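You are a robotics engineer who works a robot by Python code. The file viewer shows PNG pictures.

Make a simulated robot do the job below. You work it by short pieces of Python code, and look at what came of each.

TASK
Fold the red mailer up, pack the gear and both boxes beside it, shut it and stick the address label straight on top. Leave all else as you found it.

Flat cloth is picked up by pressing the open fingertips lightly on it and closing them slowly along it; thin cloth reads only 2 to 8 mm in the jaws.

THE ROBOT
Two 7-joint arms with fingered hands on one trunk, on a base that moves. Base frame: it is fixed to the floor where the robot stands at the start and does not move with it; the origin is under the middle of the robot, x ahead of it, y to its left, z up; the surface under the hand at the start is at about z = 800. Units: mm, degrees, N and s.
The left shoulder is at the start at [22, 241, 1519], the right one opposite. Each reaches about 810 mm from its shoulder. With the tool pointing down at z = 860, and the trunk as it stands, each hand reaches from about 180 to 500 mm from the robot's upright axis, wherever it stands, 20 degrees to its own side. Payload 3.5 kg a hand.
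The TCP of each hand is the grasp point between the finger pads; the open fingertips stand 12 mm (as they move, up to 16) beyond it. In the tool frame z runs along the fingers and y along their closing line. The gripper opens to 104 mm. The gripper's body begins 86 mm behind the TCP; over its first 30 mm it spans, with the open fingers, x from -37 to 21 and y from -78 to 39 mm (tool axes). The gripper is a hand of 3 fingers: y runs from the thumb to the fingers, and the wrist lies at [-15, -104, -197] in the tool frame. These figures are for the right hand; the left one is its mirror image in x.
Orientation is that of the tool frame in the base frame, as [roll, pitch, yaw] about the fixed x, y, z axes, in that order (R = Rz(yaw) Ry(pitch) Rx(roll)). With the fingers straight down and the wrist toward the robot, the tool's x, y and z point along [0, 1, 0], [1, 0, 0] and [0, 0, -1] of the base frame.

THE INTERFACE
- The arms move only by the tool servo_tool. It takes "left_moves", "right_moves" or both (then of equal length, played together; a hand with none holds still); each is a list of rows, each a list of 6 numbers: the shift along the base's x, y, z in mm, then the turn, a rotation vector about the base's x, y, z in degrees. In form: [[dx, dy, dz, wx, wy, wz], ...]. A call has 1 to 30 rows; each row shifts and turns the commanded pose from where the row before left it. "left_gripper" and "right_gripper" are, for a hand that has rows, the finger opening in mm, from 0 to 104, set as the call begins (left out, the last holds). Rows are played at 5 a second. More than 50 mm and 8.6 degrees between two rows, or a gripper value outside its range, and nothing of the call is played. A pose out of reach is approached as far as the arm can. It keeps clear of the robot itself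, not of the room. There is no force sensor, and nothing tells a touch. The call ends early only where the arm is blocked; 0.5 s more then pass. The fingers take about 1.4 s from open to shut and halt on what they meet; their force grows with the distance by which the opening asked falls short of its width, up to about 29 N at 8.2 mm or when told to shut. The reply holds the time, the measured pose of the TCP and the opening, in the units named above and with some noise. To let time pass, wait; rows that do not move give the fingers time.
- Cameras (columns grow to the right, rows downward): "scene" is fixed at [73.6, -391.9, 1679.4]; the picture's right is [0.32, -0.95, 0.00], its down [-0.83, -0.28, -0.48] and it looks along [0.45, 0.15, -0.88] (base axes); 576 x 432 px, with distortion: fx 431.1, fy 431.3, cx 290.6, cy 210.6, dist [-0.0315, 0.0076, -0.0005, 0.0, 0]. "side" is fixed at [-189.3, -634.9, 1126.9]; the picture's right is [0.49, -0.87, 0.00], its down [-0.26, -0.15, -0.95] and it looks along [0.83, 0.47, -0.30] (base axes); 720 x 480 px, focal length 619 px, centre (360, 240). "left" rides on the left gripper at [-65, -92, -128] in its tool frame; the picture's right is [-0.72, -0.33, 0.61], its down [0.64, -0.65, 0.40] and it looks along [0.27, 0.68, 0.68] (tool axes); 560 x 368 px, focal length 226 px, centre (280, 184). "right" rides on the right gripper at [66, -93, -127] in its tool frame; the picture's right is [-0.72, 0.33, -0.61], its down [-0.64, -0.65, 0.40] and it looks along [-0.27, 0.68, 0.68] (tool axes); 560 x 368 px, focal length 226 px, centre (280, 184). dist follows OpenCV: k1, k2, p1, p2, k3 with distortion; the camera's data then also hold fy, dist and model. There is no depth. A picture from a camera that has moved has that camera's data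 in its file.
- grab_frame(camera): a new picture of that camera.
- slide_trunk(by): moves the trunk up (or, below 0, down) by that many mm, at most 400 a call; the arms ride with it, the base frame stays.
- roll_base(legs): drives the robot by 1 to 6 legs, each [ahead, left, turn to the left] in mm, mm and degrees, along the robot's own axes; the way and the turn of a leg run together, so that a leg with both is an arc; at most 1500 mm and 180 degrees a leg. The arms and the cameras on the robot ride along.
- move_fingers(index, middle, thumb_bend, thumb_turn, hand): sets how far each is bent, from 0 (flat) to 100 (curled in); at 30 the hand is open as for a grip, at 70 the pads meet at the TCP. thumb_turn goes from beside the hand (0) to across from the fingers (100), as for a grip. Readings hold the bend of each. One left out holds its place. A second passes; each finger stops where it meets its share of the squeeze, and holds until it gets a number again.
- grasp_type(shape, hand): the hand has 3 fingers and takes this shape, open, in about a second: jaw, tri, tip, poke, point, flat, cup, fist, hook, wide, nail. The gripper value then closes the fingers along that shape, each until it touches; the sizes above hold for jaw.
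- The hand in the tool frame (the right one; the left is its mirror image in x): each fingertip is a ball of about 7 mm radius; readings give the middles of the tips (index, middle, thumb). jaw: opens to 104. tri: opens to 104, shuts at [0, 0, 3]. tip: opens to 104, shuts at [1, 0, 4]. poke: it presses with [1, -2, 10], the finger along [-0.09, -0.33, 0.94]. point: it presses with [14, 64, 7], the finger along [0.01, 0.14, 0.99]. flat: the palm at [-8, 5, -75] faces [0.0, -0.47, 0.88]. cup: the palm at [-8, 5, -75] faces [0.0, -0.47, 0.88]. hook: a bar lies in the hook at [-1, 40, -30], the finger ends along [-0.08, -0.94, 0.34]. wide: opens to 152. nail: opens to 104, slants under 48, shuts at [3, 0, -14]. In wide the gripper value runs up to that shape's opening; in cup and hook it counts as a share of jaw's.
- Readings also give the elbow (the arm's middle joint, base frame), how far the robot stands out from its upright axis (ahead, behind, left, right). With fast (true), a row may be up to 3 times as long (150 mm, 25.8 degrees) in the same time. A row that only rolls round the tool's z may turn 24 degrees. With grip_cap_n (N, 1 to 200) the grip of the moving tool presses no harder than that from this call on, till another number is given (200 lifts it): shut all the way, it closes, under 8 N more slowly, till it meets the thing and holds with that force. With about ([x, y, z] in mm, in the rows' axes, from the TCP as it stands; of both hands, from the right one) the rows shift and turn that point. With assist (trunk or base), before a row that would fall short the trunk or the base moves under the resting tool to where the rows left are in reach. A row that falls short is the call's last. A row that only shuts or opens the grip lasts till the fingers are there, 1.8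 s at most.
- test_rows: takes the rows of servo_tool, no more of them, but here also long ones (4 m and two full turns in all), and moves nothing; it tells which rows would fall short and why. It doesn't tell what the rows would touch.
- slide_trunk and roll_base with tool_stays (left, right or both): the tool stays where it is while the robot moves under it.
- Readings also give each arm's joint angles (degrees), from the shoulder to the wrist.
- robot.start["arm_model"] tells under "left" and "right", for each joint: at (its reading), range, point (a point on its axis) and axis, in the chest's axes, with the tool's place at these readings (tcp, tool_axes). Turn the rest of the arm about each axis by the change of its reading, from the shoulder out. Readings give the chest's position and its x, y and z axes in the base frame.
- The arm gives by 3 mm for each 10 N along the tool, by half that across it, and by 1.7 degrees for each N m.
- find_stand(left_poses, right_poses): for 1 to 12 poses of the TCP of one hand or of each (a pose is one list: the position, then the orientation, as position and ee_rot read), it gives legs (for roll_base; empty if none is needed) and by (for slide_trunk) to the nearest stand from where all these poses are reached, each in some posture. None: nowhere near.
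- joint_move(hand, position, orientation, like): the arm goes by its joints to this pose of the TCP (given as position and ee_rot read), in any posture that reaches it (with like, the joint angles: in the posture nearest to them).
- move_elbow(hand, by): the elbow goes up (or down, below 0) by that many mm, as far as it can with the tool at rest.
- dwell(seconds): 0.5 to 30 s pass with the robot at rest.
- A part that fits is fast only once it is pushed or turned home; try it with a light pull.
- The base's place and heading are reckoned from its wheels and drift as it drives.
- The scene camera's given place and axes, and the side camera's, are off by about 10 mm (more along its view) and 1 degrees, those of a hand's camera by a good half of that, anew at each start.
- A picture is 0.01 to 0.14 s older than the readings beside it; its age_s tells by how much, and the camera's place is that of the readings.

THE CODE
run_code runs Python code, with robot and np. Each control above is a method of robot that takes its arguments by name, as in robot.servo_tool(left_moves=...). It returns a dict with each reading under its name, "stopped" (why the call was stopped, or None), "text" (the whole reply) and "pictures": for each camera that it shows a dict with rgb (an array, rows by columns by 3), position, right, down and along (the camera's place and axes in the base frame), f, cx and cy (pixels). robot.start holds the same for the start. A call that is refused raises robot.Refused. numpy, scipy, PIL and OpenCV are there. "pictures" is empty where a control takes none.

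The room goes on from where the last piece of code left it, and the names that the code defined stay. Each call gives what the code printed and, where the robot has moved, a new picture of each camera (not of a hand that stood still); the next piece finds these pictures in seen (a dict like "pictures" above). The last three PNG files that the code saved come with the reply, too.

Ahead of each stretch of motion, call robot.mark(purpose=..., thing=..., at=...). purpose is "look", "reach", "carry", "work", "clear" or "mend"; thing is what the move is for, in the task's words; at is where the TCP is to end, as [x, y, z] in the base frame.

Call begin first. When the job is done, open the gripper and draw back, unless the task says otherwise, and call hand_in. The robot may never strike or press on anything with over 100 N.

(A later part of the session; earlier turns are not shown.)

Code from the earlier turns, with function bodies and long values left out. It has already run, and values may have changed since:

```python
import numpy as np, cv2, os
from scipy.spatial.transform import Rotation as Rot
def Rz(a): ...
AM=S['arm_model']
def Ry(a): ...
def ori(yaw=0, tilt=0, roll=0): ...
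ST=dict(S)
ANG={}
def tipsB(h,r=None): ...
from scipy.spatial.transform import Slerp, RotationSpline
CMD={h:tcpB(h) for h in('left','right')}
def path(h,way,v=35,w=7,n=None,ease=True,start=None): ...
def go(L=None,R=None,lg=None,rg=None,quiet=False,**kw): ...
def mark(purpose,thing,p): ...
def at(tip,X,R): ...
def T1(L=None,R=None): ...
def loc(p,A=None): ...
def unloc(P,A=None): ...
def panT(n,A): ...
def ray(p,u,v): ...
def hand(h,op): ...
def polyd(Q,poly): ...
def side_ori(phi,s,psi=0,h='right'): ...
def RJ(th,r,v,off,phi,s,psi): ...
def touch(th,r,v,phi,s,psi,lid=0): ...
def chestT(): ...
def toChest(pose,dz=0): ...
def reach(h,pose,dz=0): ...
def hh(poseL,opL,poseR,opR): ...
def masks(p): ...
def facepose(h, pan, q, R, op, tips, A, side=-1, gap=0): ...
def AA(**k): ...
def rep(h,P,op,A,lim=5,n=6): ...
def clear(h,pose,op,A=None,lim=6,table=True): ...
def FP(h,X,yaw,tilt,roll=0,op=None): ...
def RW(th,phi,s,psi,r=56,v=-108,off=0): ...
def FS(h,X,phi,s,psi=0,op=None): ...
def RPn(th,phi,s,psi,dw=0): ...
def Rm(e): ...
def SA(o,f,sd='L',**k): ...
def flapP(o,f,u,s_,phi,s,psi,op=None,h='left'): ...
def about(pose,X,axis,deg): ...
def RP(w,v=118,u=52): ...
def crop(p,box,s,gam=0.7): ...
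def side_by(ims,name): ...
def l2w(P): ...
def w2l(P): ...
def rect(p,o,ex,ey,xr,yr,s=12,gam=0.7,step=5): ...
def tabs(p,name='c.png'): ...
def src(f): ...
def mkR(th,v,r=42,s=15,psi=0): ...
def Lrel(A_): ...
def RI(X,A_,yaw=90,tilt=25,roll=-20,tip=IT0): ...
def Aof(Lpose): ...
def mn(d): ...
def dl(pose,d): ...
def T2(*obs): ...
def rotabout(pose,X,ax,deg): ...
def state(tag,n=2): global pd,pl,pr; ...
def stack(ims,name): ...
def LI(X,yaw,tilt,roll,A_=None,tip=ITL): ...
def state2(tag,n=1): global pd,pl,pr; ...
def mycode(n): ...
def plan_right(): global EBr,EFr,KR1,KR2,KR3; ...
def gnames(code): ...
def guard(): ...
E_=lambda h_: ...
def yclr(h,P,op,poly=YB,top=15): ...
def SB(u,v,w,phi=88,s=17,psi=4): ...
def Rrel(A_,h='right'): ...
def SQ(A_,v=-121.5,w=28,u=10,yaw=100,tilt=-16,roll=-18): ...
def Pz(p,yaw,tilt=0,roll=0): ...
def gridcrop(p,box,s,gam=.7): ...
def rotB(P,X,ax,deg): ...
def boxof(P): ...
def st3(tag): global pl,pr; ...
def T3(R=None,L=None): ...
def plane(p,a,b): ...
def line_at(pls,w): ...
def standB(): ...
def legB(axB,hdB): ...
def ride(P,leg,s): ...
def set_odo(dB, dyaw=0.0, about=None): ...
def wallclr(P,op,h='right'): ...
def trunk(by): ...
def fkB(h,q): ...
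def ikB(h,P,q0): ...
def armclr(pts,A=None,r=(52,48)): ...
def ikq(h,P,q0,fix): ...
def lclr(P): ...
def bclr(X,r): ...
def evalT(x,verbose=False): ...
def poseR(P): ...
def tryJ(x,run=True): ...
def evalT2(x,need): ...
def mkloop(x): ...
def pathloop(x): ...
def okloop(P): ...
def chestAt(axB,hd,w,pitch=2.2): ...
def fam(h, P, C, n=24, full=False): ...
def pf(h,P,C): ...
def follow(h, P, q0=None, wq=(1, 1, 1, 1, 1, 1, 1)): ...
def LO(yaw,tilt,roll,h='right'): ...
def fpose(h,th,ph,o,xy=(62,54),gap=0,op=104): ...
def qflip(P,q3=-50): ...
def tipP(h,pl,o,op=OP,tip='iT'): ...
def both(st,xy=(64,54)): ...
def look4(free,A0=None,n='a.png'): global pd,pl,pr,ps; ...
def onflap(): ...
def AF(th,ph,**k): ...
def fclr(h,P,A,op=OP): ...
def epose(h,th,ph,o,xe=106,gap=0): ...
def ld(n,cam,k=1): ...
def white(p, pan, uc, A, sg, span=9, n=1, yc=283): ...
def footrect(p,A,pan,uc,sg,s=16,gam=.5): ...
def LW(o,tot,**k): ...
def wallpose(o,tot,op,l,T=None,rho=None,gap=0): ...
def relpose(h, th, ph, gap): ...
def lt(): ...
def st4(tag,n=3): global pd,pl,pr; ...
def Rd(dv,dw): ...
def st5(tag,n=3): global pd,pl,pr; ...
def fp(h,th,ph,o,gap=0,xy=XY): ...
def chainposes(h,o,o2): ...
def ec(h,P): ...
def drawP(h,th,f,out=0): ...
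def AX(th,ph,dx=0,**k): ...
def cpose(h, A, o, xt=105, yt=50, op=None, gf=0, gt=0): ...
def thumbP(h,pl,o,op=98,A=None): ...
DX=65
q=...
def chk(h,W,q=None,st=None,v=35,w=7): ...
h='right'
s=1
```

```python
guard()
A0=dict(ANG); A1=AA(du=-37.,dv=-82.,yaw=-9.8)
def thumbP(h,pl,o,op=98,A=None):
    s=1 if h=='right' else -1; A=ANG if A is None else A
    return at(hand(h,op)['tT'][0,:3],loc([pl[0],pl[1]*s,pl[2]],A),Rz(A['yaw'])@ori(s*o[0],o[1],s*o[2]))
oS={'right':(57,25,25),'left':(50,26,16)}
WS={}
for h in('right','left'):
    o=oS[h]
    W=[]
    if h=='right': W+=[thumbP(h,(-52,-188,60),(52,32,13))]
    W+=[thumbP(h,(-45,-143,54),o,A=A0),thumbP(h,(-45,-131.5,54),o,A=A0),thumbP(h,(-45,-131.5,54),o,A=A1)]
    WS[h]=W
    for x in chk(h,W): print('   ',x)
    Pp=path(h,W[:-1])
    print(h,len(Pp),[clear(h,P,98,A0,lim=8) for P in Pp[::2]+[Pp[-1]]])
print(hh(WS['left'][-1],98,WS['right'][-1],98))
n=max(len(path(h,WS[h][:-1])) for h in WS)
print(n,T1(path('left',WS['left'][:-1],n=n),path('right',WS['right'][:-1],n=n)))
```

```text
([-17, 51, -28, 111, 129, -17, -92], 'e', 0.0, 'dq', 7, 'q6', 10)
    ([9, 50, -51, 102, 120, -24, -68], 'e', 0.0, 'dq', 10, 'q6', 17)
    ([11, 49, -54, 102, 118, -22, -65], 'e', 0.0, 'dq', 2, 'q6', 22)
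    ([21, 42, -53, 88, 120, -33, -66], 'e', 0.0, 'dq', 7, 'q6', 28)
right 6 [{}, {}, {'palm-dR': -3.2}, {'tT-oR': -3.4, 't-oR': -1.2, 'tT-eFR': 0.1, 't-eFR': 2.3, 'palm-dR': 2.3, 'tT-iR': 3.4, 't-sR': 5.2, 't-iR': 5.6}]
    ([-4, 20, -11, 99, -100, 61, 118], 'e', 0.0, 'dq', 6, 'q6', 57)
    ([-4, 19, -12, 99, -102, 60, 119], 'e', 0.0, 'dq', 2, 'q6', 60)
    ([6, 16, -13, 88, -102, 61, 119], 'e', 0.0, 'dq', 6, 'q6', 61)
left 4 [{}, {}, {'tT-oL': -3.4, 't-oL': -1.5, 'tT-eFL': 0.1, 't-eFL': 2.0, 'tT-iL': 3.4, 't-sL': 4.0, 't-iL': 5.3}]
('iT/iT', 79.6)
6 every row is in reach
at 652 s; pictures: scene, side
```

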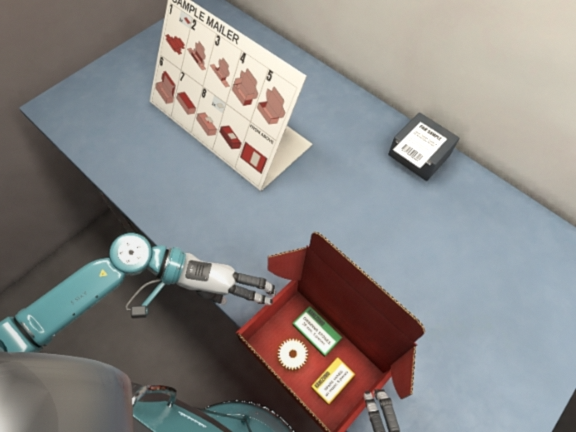

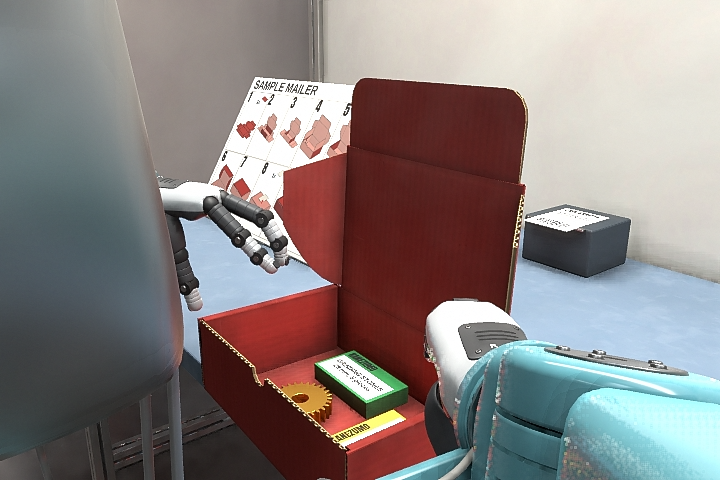

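```python
guard()
oS={'right':(62,26,20),'left':(52,28,10)}
for h in('right','left'):
    o=oS[h]; W=[]
    if h=='right': W+=[thumbP(h,(-58,-188,60),(55,31,11))]
    W+=[thumbP(h,(-58,-143,54),o,A=A0),thumbP(h,(-58,-132,54),o,A=A0),thumbP(h,(-58,-132,54),o,A=A1)]
    WS[h]=W
    for x in chk(h,W): print('   ',x)
    Pp=path(h,W[:-1],n=14)
    print(h,[{k:v for k,v in clear(h,P,98,A0,lim=12).items() if k[0]!='t'} for P in Pp])
print(hh(WS['left'][-1],98,WS['right'][-1],98))
n=7
print(n,T1(path('left',WS['left'][:-1],n=n),path('right',WS['right'][:-1],n=n)))
```

```text
([-16, 53, -31, 112, 127, -15, -92], 'e', 0.0, 'dq', 6, 'q6', 9)
    ([8, 52, -53, 106, 117, -22, -70], 'e', 0.0, 'dq', 9, 'q6', 16)
    ([10, 51, -56, 106, 114, -20, -67], 'e', 0.0, 'dq', 3, 'q6', 20)
    ([20, 44, -54, 93, 117, -31, -68], 'e', 0.0, 'dq', 7, 'q6', 25)
right [{}, {}, {}, {}, {}, {}, {}, {}, {}, {}, {}, {}, {}, {}]
    ([-10, 20, -9, 104, -101, 58, 113], 'e', 0.0, 'dq', 6, 'q6', 56)
    ([-10, 19, -10, 105, -103, 57, 114], 'e', 0.0, 'dq', 2, 'q6', 57)
    ([1, 16, -12, 95, -103, 57, 115], 'e', 0.0, 'dq', 5, 'q6', 57)
left [{}, {}, {}, {}, {}, {}, {}, {}, {}, {}, {}, {}, {}, {}]
('iT/iT', 76.8)
7 every row is in reach
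at 652 s; pictures: scene, side
```

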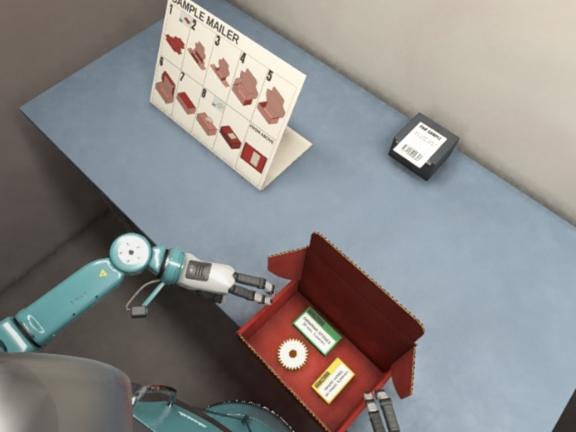

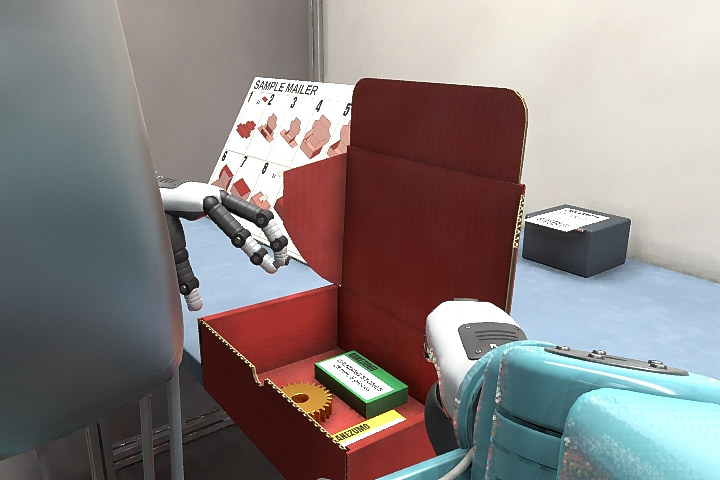

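```python
guard()
mark('mend','red mailer (overhanging the table edge)',WS['right'][-2][0])
L=path('left',WS['left'][:-2],n=7); R=path('right',WS['right'][:-2],n=7)
L+=path('left',[WS['left'][-2]],n=2,start=L[-1],ease=False); R+=path('right',[WS['right'][-2]],n=2,start=R[-1],ease=False)
go(L,R)
for h in('left','right'): print(h,unloc(tipsB(h)[2]).round(1))
mark('mend','red mailer (slide back onto the table)',WS['right'][-1][0])
go(path('left',[WS['left'][-1]],n=6),path('right',[WS['right'][-1]],n=6))
look4(['du','dv','yaw','lid','dR','dL'],dict(du=-37.,dv=-82.,yaw=-9.8))
for h in('left','right'): print(h,unloc(tipsB(h)[2]).round(1))
```

```text
left tcp [-110.53   22.69   81.6 ] ytr [-63.87  28.02 -10.21] err [-0.69  1.31 -1.36] 0.27 open 97.1 q [-9.7, 19.3, -11.1, 104.4, -102.1, 56.5, 114.3]
   tips [[-96.3, -21.9, 102.0], [-78.1, -19.9, 102.1], [-132.1, 67.5, 53.1]] tool [[-6.1, 50.4, 4.9], [11.3, 56.0, 4.6], [0.7, -57.3, 1.7]] [34.0, 32.0, 33.0, 98.0]
right tcp [-152.49 -157.13   81.4 ] ytr [50.49 25.85 20.19] err [ 0.52 -1.99  0.28] 0.41 open 95.5 q [12.3, 51.9, -58.1, 105.8, 117.4, -19.1, -69.4]
   tips [[-125.5, -113.2, 104.5], [-111.2, -120.9, 98.2], [-186.5, -196.8, 54.1]] tool [[6.2, 56.0, 3.8], [-11.2, 56.1, 4.9], [0.3, -58.9, 2.0]] [32.0, 33.0, 34.0, 97.0]
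chest [-417.15  -42.79  527.5 ] pitch 2.8 t 654.0
left [-58.6 134.2  53.1]
right [ -57.9 -135.7   54.1]
left tcp [-48.44  15.38  81.8 ] ytr [-61.84  27.93 -10.08] err [-0.37  0.55 -1.16] 0.13 open 96.3 q [0.7, 17.0, -12.4, 94.9, -102.8, 56.6, 115.8]
   tips [[-32.6, -28.7, 102.1], [-14.6, -26.1, 102.3], [-71.5, 58.3, 53.3]] tool [[-6.1, 50.4, 4.9], [11.3, 56.0, 4.6], [0.4, -56.4, 2.3]] [34.0, 32.0, 34.0, 98.0]
right tcp [ -84.66 -163.99   80.6 ] ytr [52.19 25.85 20.19] err [ 0.52 -0.92 -0.52] 0.24 open 91.8 q [21.0, 45.1, -55.6, 93.1, 118.3, -30.0, -68.2]
   tips [[-59.0, -119.3, 103.7], [-44.5, -126.6, 97.4], [-114.9, -203.9, 55.1]] tool [[6.2, 56.0, 3.8], [-11.2, 56.1, 4.9], [-0.9, -56.2, 0.8]] [32.0, 33.0, 38.0, 98.0]
chest [-416.93  -42.84  527.5 ] pitch 2.8 t 655.8
{'du': -35.3, 'dv': -80.8, 'yaw': -9.1, 'lid': 2.7, 'dR': 53.9, 'dL': 54.3} cost 1452 -> 829
theta -1.3
left [-57.7 131.6  53.3]
right [ -59.1 -134.2   55.1]
at 660 s; pictures: scene, right, left, side, a.png, b.png, c.png
```

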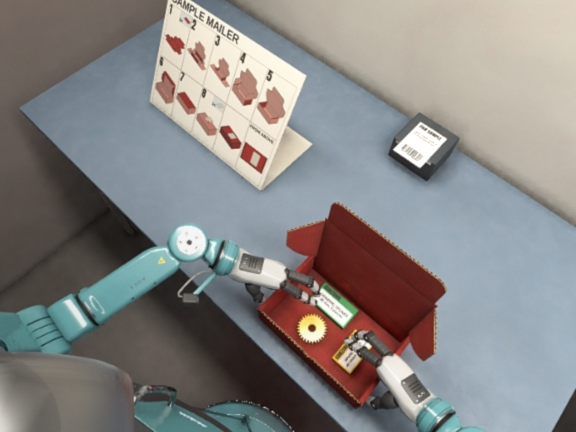

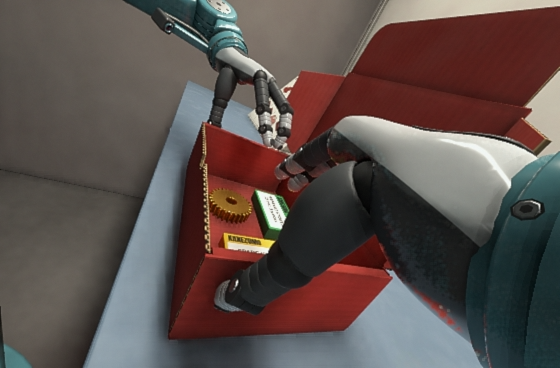

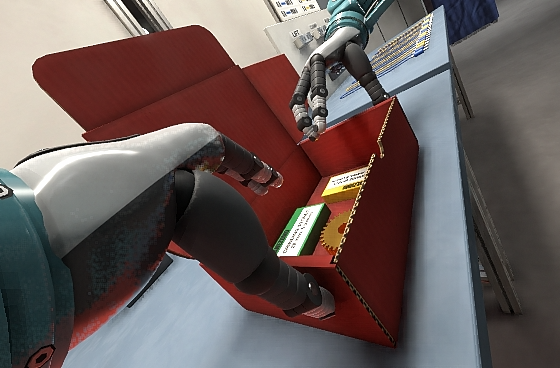

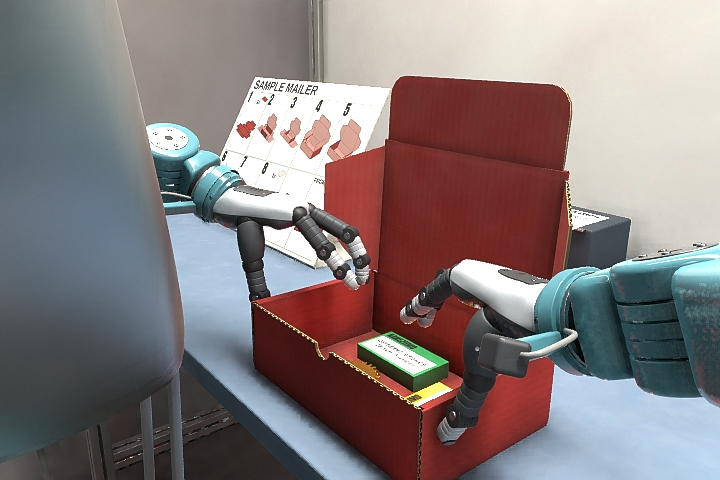

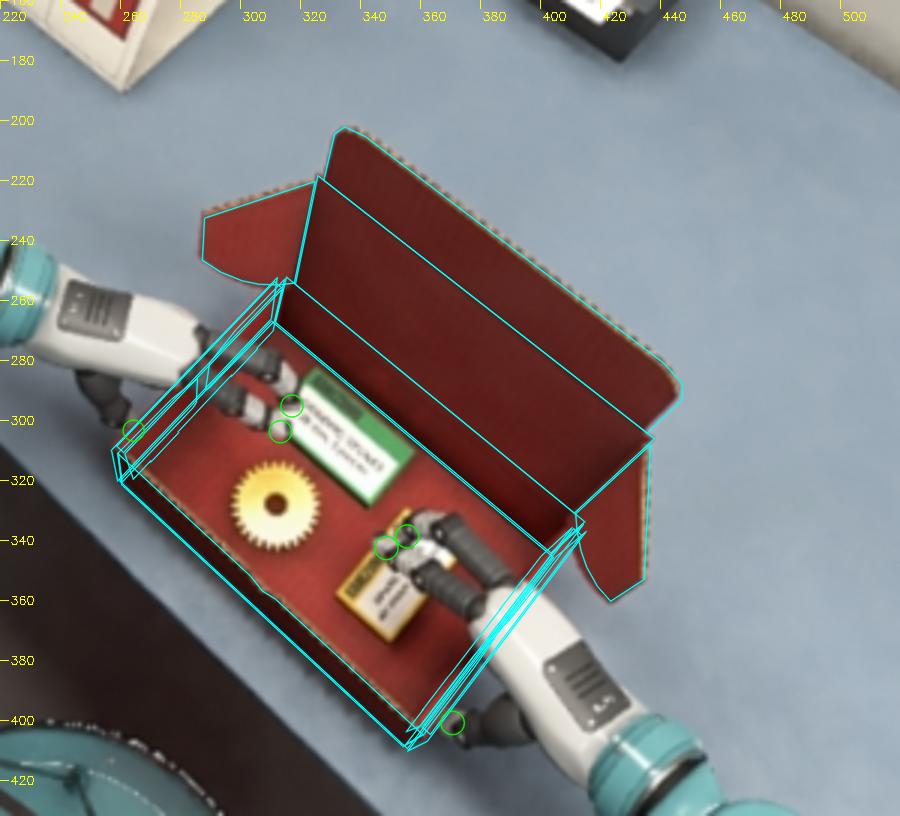

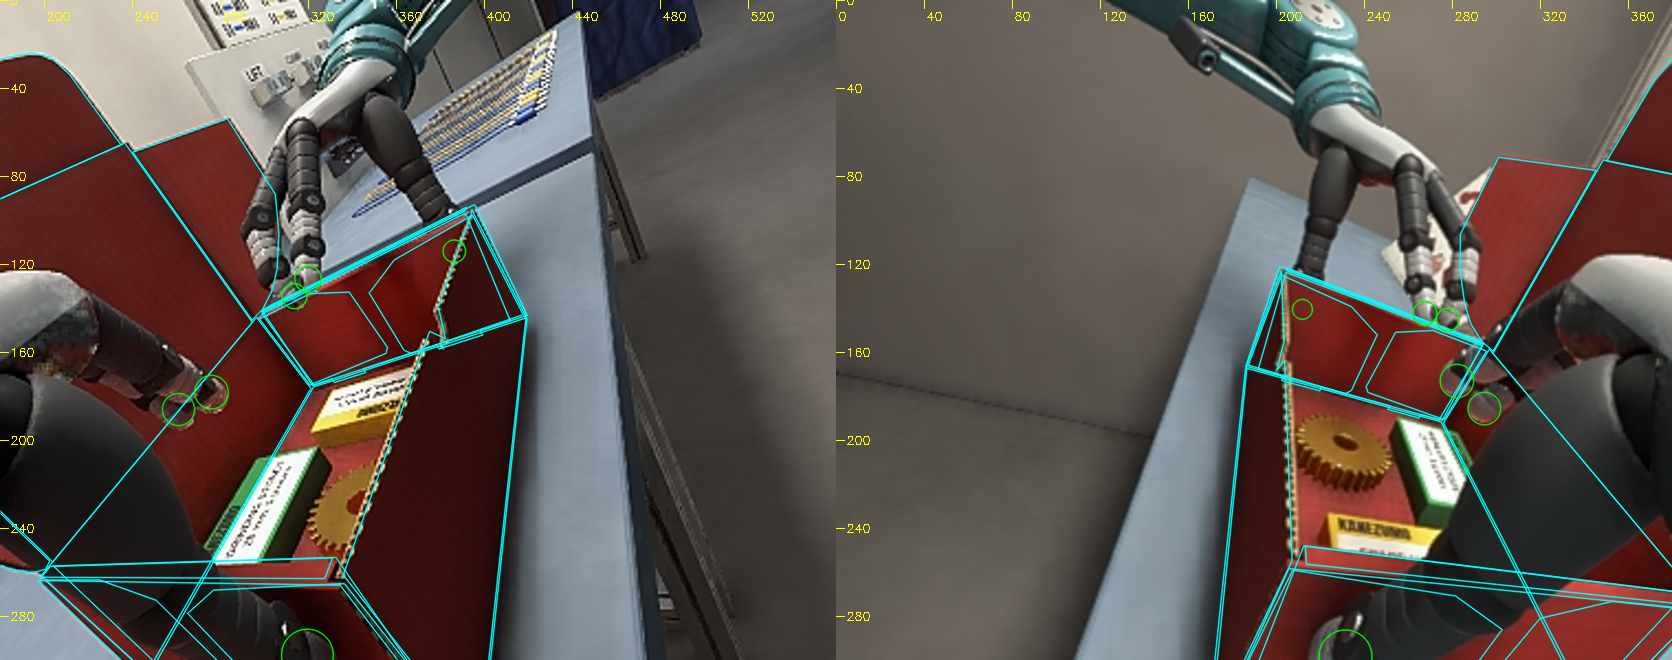

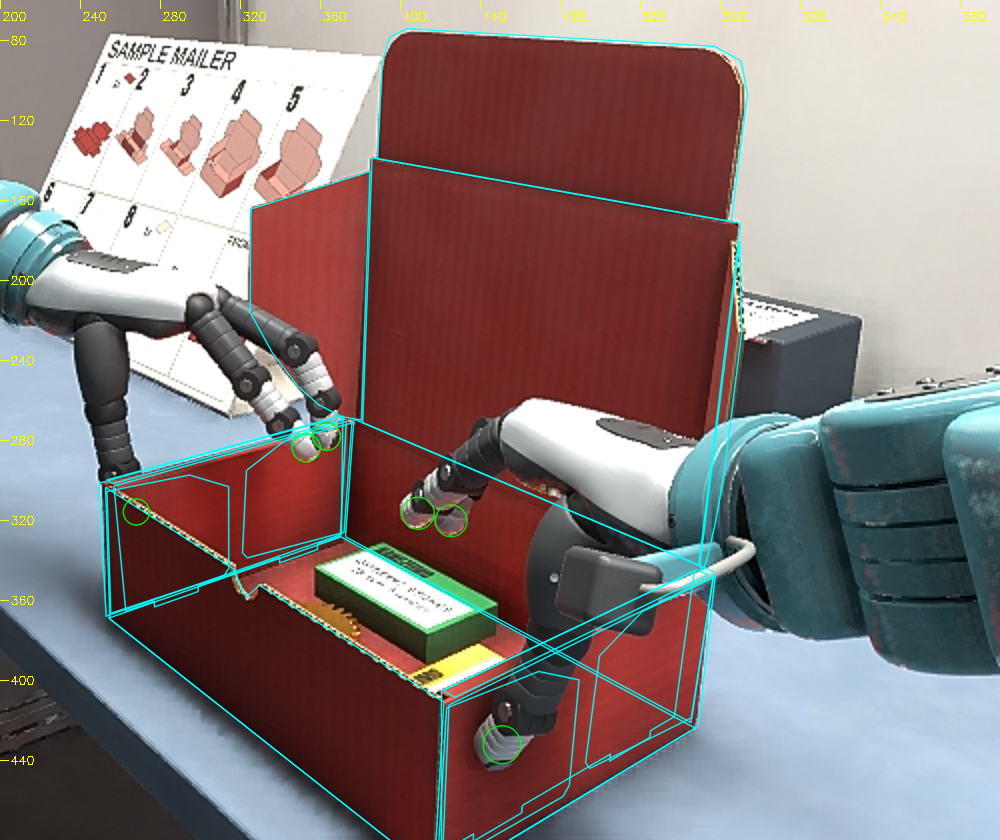

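```python
guard()
def cpose2(h,th,ph,o,op,f=.7,xt=100,yt=None,gt=0,gf=0):
    s=1 if h=='right' else -1; n='dR' if h=='right' else 'dL'; A=AF(th,ph)
    R=Rz(ANG['yaw'])@Ry(-f*th)@ori(s*o[0],o[1],s*o[2])
    Rf,tf=panT(n,A); Rl,tl=panT('lid',A); S=hand(h,op)
    def res(y):
        T=Rf@np.array([155+xt,-s*(115.5+y),.6-8.4-gt])+tf; p=T-R@S['tT'][0,:3]
        q=[((p+R@S[k][0,:3])-tl)@Rl for k in('iT','mT')]
        return min(-(x[2]-.6)-8.4-gf for x in q),p,q
    if yt is None:
        a,b=res(0)[0],res(60)[0]; yt=60*(0-a)/(b-a)
    g,p,q=res(yt)
    return (p,R),A,dict(yt=round(float(yt),1),tips=[(round(x[0]-155),round(115.5+s*x[1]),round(float(-(x[2]-.6)-8.4),1)) for x in q])
def Lv(d,h): return Rz(ANG['yaw'])@np.array([d[0],d[1]*(1 if h=='right' else -1),d[2]],float)
for h,o,f in[('right',(35,5,55),.7),('right',(35,5,55),1),('right',(32,0,58),1),('left',(35,15,35),.7),('left',(33,12,38),1)]:
    op=54; print(h,o,f)
    Pa,_,i=cpose2(h,0,54,o,op,f,yt=47,gt=10)
    W=[(CMD[h][0]+Lv((0,-105,35),h),Slerp([0,1],Rot.from_matrix([CMD[h][1],Pa[1]]))(.3).as_matrix()),(Pa[0]+Lv((-15,-50,-10),h),Pa[1]),Pa]
    inf=[]
    for th in(0,20,45):
        P,A,i=cpose2(h,th,98,o,op,f); W.append(P); inf.append((i,clear(h,P,op,A,lim=8),round(reach(h,P))))
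    for x in chk(h,W): print('   ',x)
    for x in inf: print('   ',x)
```

```text
right (35, 5, 55) 0.7
    ([16, 58, -46, 92, 134, -42, -68], 'e', 0.0, 'dq', 4, 'q6', 33)
    ([40, 48, -54, 68, 135, -57, -34], 'e', 0.0, 'dq', 8, 'q6', 45)
    ([44, 43, -57, 69, 131, -53, -28], 'e', 0.0, 'dq', 3, 'q6', 53)
    ([43, 43, -60, 77, 128, -45, -23], 'e', 0.0, 'dq', 4, 'q6', 45)
    ([32, 47, -55, 90, 126, -34, -36], 'e', 0.0, 'dq', 5, 'q6', 34)
    ([15, 45, -43, 94, 128, -29, -63], 'e', 0.0, 'dq', 10, 'q6', 29)
    ({'yt': 44.0, 'tips': [(110, 40, 0.0), (96, 33, 6.6)]}, {'tT-dR': 0.4, 'iT-lid': 0.4, 't-dR': 4.3, 'i-lid': 5.0, 'mT-lid': 7.0}, 490)
    ({'yt': 44.8, 'tips': [(105, 40, -0.0), (90, 33, 5.1)]}, {'iT-lid': 0.4, 'tT-dR': 0.4, 't-dR': 4.3, 'i-lid': 5.4, 'mT-lid': 5.5}, 453)
    ({'yt': 44.9, 'tips': [(98, 40, 0.0), (83, 33, 3.2)]}, {'tT-dR': 0.4, 'iT-lid': 0.4, 'mT-lid': 3.6, 't-dR': 4.2, 'i-lid': 5.8}, 437)
right (35, 5, 55) 1
    ([16, 58, -46, 92, 134, -42, -68], 'e', 0.0, 'dq', 4, 'q6', 33)
    ([40, 48, -54, 68, 135, -57, -34], 'e', 0.0, 'dq', 8, 'q6', 45)
    ([44, 43, -57, 69, 131, -53, -28], 'e', 0.0, 'dq', 3, 'q6', 53)
    ([43, 43, -60, 77, 128, -45, -23], 'e', 0.0, 'dq', 4, 'q6', 45)
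    ([29, 48, -52, 92, 126, -32, -42], 'e', 0.0, 'dq', 7, 'q6', 32)
    ([6, 41, -34, 97, 128, -30, -80], 'e', 0.0, 'dq', 10, 'q6', 29)
    ({'yt': 44.0, 'tips': [(110, 40, 0.0), (96, 33, 6.6)]}, {'tT-dR': 0.4, 'iT-lid': 0.4, 't-dR': 4.3, 'i-lid': 5.0, 'mT-lid': 7.0}, 490)
    ({'yt': 44.0, 'tips': [(110, 40, 0.0), (96, 33, 6.6)]}, {'tT-dR': 0.4, 'iT-lid': 0.4, 't-dR': 4.3, 'i-lid': 5.0, 'mT-lid': 7.0}, 444)
    ({'yt': 44.0, 'tips': [(110, 40, -0.0), (96, 33, 6.6)]}, {'iT-lid': 0.4, 'tT-dR': 0.4, 't-dR': 4.3, 'i-lid': 5.0, 'mT-lid': 7.0}, 427)
right (32, 0, 58) 1
    ([16, 58, -46, 92, 134, -42, -66], 'e', 0.0, 'dq', 4, 'q6', 33)
    ([41, 48, -56, 67, 135, -57, -28], 'e', 0.0, 'dq', 9, 'q6', 45)
    ([45, 43, -59, 68, 131, -52, -22], 'e', 0.0, 'dq', 3, 'q6', 52)
    ([44, 43, -61, 77, 128, -44, -17], 'e', 0.0, 'dq', 5, 'q6', 44)
    ([30, 48, -54, 92, 126, -31, -36], 'e', 0.0, 'dq', 7, 'q6', 31)
    ([7, 41, -34, 96, 128, -29, -74], 'e', 0.0, 'dq', 10, 'q6', 28)
    ({'yt': 46.8, 'tips': [(105, 38, 0.0), (90, 30, 4.8)]}, {'tT-dR': 0.4, 'iT-lid': 0.4, 't-dR': 4.4, 'mT-lid': 5.2, 'i-lid': 5.2}, 490)
    ({'yt': 46.8, 'tips': [(105, 38, -0.0), (90, 30, 4.8)]}, {'iT-lid': 0.4, 'tT-dR': 0.4, 't-dR': 4.4, 'mT-lid': 5.2, 'i-lid': 5.2}, 445)
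    ({'yt': 46.8, 'tips': [(105, 38, 0.0), (90, 30, 4.8)]}, {'tT-dR': 0.4, 'iT-lid': 0.4, 't-dR': 4.4, 'mT-lid': 5.2, 'i-lid': 5.2}, 430)
left (35, 15, 35) 0.7
    ([3, 27, -3, 93, -91, 67, 122], 'e', 0.0, 'dq', 3, 'q6', 59)
    ([29, 24, -11, 74, -95, 75, 146], 'e', 0.0, 'dq', 7, 'q6', 69)
    ([31, 20, -14, 76, -100, 72, 151], 'e', 0.0, 'dq', 3, 'q6', 72)
    ([27, 18, -17, 83, -104, 69, 157], 'e', 0.0, 'dq', 4, 'q6', 69)
    ([14, 19, -13, 95, -102, 61, 144], 'e', 0.0, 'dq', 7, 'q6', 61)
    ([0, 16, -8, 98, -93, 54, 113], 'e', 0.0, 'dq', 12, 'q6', 54)
    ({'yt': 41.3, 'tips': [(120, 39, 0.0), (111, 29, 10.1)]}, {'tT-dL': 0.4, 'iT-lid': 0.4, 'i-lid': 3.1, 't-dL': 3.8, 'i-tuck': 6.9}, 473)
    ({'yt': 43.1, 'tips': [(115, 40, 0.0), (105, 30, 9.0)]}, {'tT-dL': 0.4, 'iT-lid': 0.4, 'i-lid': 3.7, 't-dL': 3.8}, 433)
    ({'yt': 44.7, 'tips': [(108, 40, -0.0), (96, 30, 7.6)]}, {'iT-lid': 0.4, 'tT-dL': 0.4, 't-dL': 3.7, 'i-lid': 4.4, 'mT-lid': 8.0}, 425)
left (33, 12, 38) 1
    ([3, 27, -3, 93, -92, 67, 123], 'e', 0.0, 'dq', 3, 'q6', 59)
    ([30, 24, -11, 72, -96, 76, 149], 'e', 0.0, 'dq', 8, 'q6', 69)
    ([32, 20, -15, 74, -100, 73, 154], 'e', 0.0, 'dq', 3, 'q6', 73)
    ([28, 18, -17, 82, -104, 70, 160], 'e', 0.0, 'dq', 4, 'q6', 70)
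    ([12, 19, -12, 96, -101, 59, 141], 'e', 0.0, 'dq', 8, 'q6', 59)
    ([-3, 12, -4, 97, -86, 54, 97], 'e', 0.0, 'dq', 12, 'q6', 54)
    ({'yt': 43.6, 'tips': [(117, 38, 0.0), (107, 28, 9.1)]}, {'tT-dL': 0.4, 'iT-lid': 0.4, 'i-lid': 3.5, 't-dL': 3.9}, 477)
    ({'yt': 43.6, 'tips': [(117, 38, -0.0), (107, 28, 9.1)]}, {'iT-lid': 0.4, 'tT-dL': 0.4, 'i-lid': 3.5, 't-dL': 3.9}, 430)
    ({'yt': 43.6, 'tips': [(117, 38, -0.0), (107, 28, 9.1)]}, {'iT-lid': 0.4, 'tT-dL': 0.4, 'i-lid': 3.5, 't-dL': 3.9}, 428)
at 660 s; pictures: none, as the robot has not moved
```

```python
guard()
oA={'right':(33,3,55),'left':(33,12,42)}; opA=56; fA=.9
PL={}
def slp(Ra,Rb,t): return Slerp([0,1],Rot.from_matrix([Ra,Rb]))(t).as_matrix()
for h in('right','left'):
    Pa,_,i=cpose2(h,-1,54,oA[h],opA,fA,yt=47,gt=9); print(i)
    W1=[(CMD[h][0]+Lv((0,-60,12),h),CMD[h][1])]
    W2=[(CMD[h][0]+Lv((8,-122,48),h),slp(CMD[h][1],Pa[1],.3)),(Pa[0]+Lv((-12,-42,-8),h),slp(CMD[h][1],Pa[1],.9)),Pa]
    P1=path(h,W1,n=3); P2=path(h,W2,start=P1[-1],n=13)
    PL[h]=(P1,P2)
    print(h,len(path(h,W2,start=P1[-1])),[clear(h,P,98,lim=12) for P in P1])
    for k,P in enumerate(P2): print('  ',k,clear(h,P,98 if k<2 else 75 if k<4 else opA,lim=14))
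    r=follow(h,P1+P2); print(r[-1][0].round(),max(x[1] for x in r),[armclr(fkB(h,x[0])[1]) for x in r[::5]])
print(T1(PL['left'][0]+PL['left'][1],PL['right'][0]+PL['right'][1]))
print(fkB('left',r[-1][0])[1].round())
```

```text
{'yt': 47.0, 'tips': [(108, 0, 20.6), (94, -8, 26.5)]}
right 9 [{}, {}, {}]
   0 {}
   1 {'m-dR': 12.8}
   2 {}
   3 {}
   4 {}
   5 {}
   6 {'iT-dR': 11.4, 'i-dR': 13.7}
   7 {}
   8 {}
   9 {}
   10 {}
   11 {}
   12 {'tT-dR': 9.0, 't-dR': 13.0}
[ 45.  43. -58.  70. 129. -51. -24.] 0.005582104487514978 [('fore-dR', 118), ('fore-dR', 205), ('fore-dR', 199), ('fore-dR', 161)]
{'yt': 47.0, 'tips': [(118, 0, 18.5), (107, -10, 27.4)]}
left 9 [{}, {}, {}]
   0 {}
   1 {'m-dL': 11.1}
   2 {}
   3 {}
   4 {}
   5 {}
   6 {}
   7 {}
   8 {}
   9 {}
   10 {}
   11 {}
   12 {'tT-dL': 9.3, 't-dL': 12.4}
[ 35.  19. -15.  68. -96.  75. 153.] 0.004454833293540658 [('fore-dL', 140), ('fore-dL', 212), ('fore-dL', 199), ('fore-dL', 152)]
every row is in reach
[[-386.  127.  526.]
 [-382.  194.  526.]
 [-335.  220.  454.]
 [-201.  274.  297.]
 [-109.  270.  279.]
 [  76.  237.  297.]
 [  85.  189.  272.]]
at 662 s; pictures: scene, side
```

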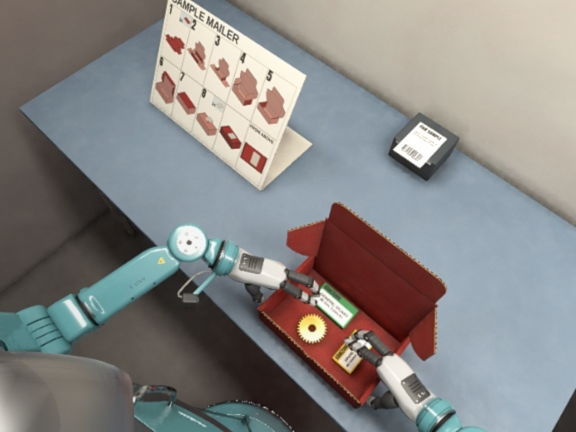

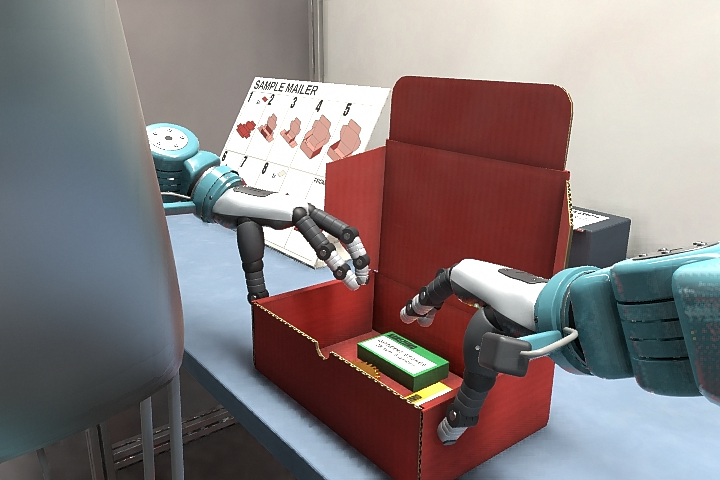

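```python
guard()
mark('clear','red mailer',PL['right'][0][-1][0])
go(PL['left'][0],PL['right'][0],quiet=True)
mark('reach','dust flaps and lid of the red mailer',PL['right'][1][-1][0])
go(PL['left'][1],PL['right'][1],lg=opA,rg=opA)
look4(['du','dv','yaw','lid','dR','dL'])
for h in('left','right'): print(h,[unloc(t).round(1) for t in tipsB(h)])
```

```text
left tcp [ 75.89  41.51 185.1 ] ytr [-42.01  11.16 -42.59] err [ 0.38 -1.82 -0.18] 0.12 open 55.8 q [34.7, 20.2, -17.1, 68.1, -94.7, 73.4, 153.6]
   tips [[96.0, 13.6, 192.9], [106.9, 20.8, 181.4], [48.3, 63.3, 176.1]] tool [[-6.1, 34.5, 4.1], [11.2, 35.5, 4.3], [-0.3, -36.2, 3.0]] [49.0, 49.0, 48.0, 100.0]
right tcp [  32.99 -235.37  179.1 ] ytr [23.81  2.28 55.37] err [ 0.88 -2.11 -0.14] 0.14 open 56.1 q [44.9, 43.6, -58.4, 69.9, 129.8, -50.9, -23.8]
   tips [[62.0, -215.0, 183.5], [66.9, -223.3, 169.2], [-0.5, -247.4, 176.0]] tool [[6.4, 34.9, 4.0], [-10.8, 35.5, 4.3], [0.0, -35.6, 3.0]] [48.0, 48.0, 49.0, 100.0]
chest [-416.29  -43.41  527.4 ] pitch 2.8 t 666.7
{'du': -36.8, 'dv': -81.8, 'yaw': -9.0, 'lid': 3.6, 'dR': 55.0, 'dL': 55.5} cost 2146 -> 1261
theta -0.4
left [array([116.1, 115.1, 192.9]), array([125.7, 123.9, 181.4]), array([ 61.2, 156.7, 176.1])]
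right [array([ 118.4, -116. ,  183.5]), array([ 124.6, -123.4,  169.2]), array([  61.8, -157.8,  176. ])]
at 667 s; pictures: scene, right, left, side, a.png, b.png, c.png
```

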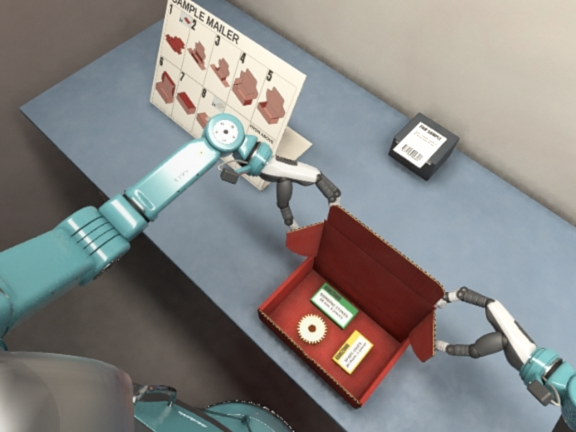

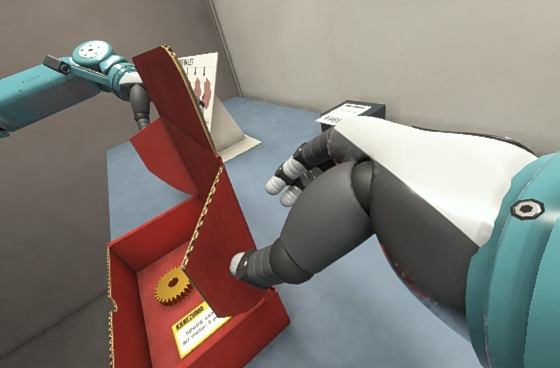

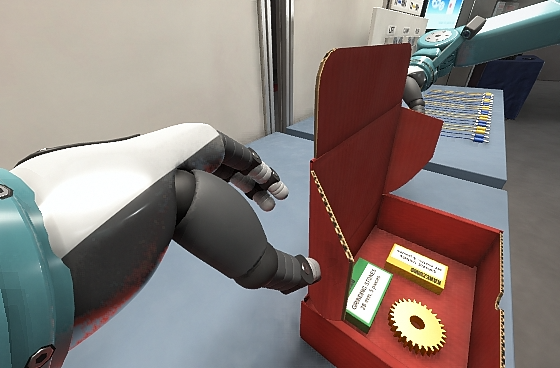

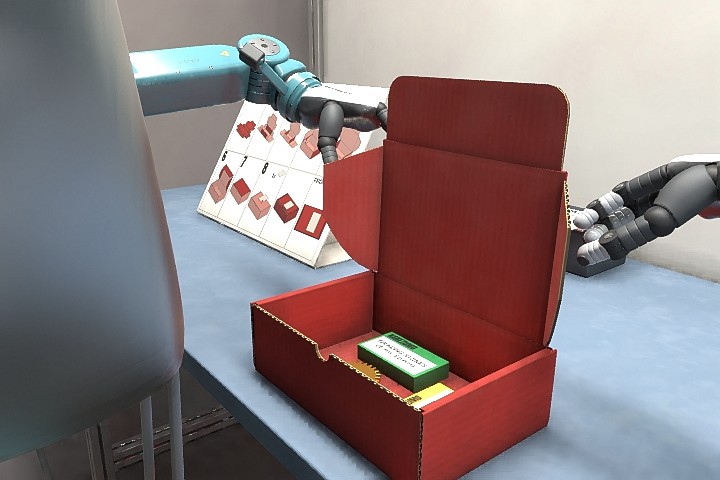

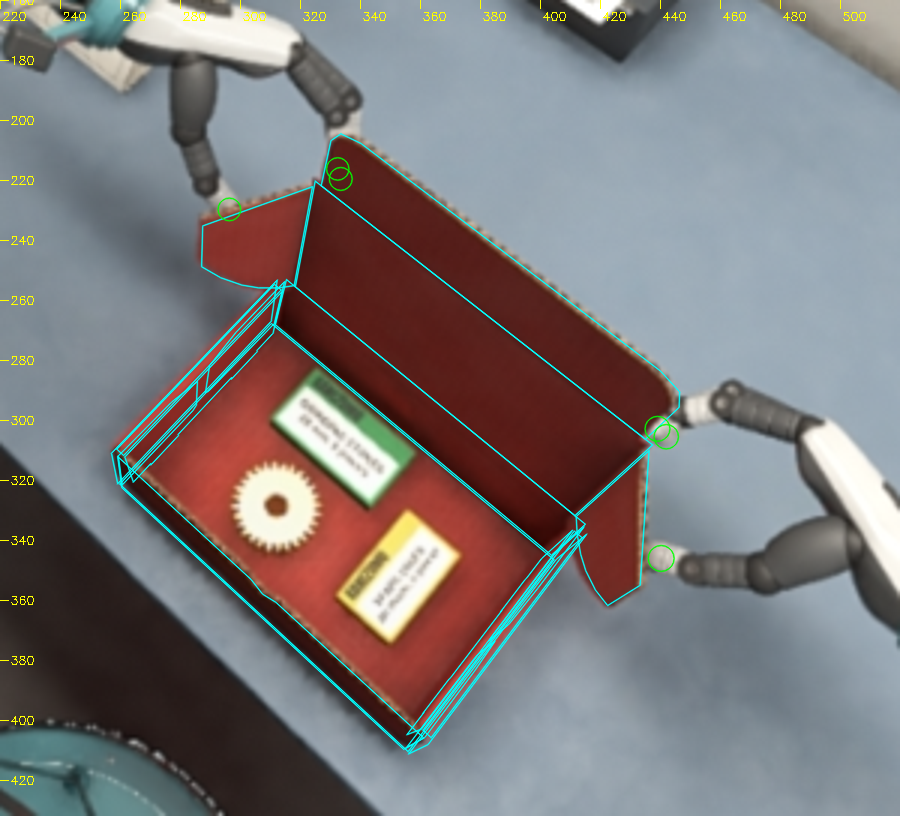

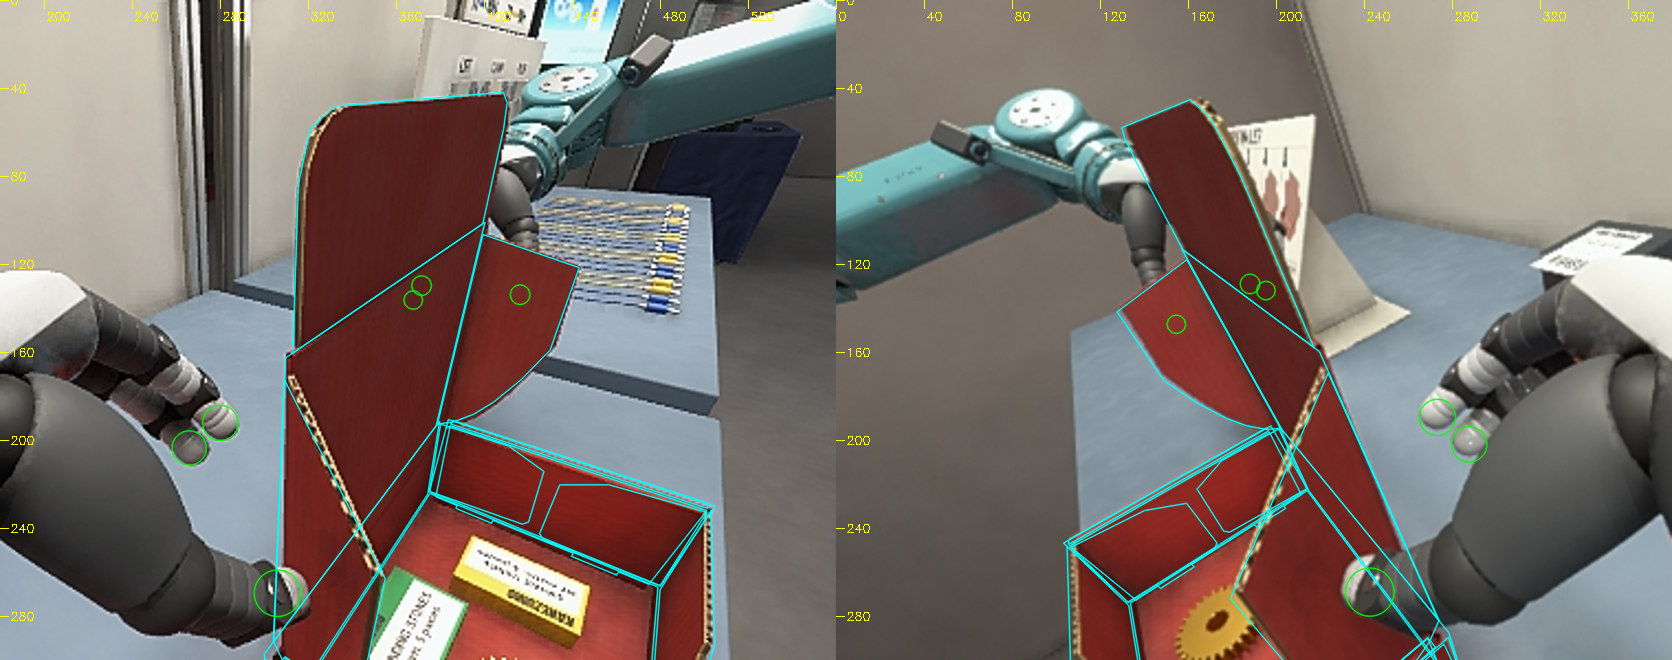

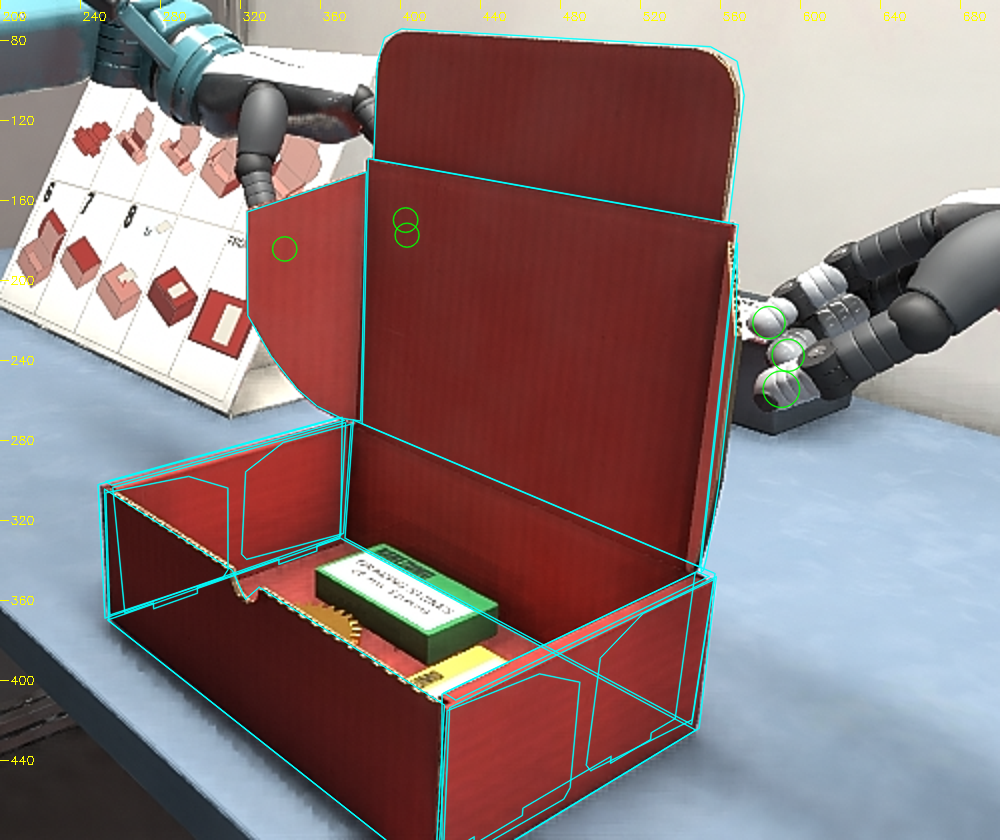

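```python
guard()
PL={}
for h in('right','left'):
    yf=cpose2(h,0,98,oA[h],opA,fA,gf=1)[2]['yt']
    W=[cpose2(h,0,ph,oA[h],opA,fA,yt=yf+4.5*(98-ph)/43)[0] for ph in(55,66,77,88,98)]
    off=np.array([0,1.5,0])
    W=[(p+off,R) for p,R in W]
    PL[h]=path(h,W,n=10); print(h,yf,[clear(h,W[-1],opA,AF(0,98),lim=8)])
mark('work','dust flaps of the red mailer',PL['right'][-1][0])
go(PL['left'],PL['right'])
look4(['du','dv','yaw','lid','dR','dL'],dict(dR=98,dL=98))
for h in('left','right'): print(h,[unloc(t).round(1) for t in tipsB(h)])
```

```text
right 46.4 [{'tT-dR': -1.0, 'iT-lid': 1.1, 't-dR': 2.8, 'i-lid': 5.7, 'mT-lid': 7.1}]
left 44.3 [{'iT-lid': 1.2, 'tT-dL': 1.9, 'i-lid': 4.5, 't-dL': 5.5}]
left tcp [ 48.16   8.59 184.1 ] ytr [-42.23  11.77 -42.18] err [-0.33  0.6  -1.19] 0.37 open 56.7 q [29.2, 18.5, -17.7, 77.9, -98.7, 70.5, 158.8]
   tips [[68.1, -19.4, 192.2], [79.2, -12.2, 180.9], [20.7, 30.5, 174.7]] tool [[-6.1, 34.5, 4.1], [11.2, 35.5, 4.3], [-0.3, -36.2, 3.0]] [49.0, 49.0, 47.0, 100.0]
right tcp [  15.81 -192.18  181.1 ] ytr [23.74  2.99 55.01] err [-0.19 -2.08  1.83] 0.22 open 56.7 q [42.9, 43.8, -60.3, 79.6, 125.3, -42.3, -18.3]
   tips [[44.8, -171.8, 185.9], [49.9, -180.1, 171.7], [-19.4, -204.5, 177.0]] tool [[6.4, 34.9, 4.0], [-10.8, 35.5, 4.3], [-0.1, -37.4, 3.6]] [48.0, 48.0, 48.0, 100.0]
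chest [-416.29  -43.41  527.8 ] pitch 2.7 t 669.3
{'du': -37.2, 'dv': -81.6, 'yaw': -9.0, 'lid': 5.5, 'dR': 102.8, 'dL': 91.9} cost 2796 -> 1336
theta 1.5
left [array([ 94.2,  77.9, 192.2]), array([104. ,  86.7, 180.9]), array([ 39.6, 119.7, 174.7])]
right [array([ 95.1, -76.3, 185.9]), array([101.4, -83.7, 171.7]), array([  36.8, -118.7,  177. ])]
at 669 s; pictures: scene, right, left, side, a.png, b.png, c.png
```

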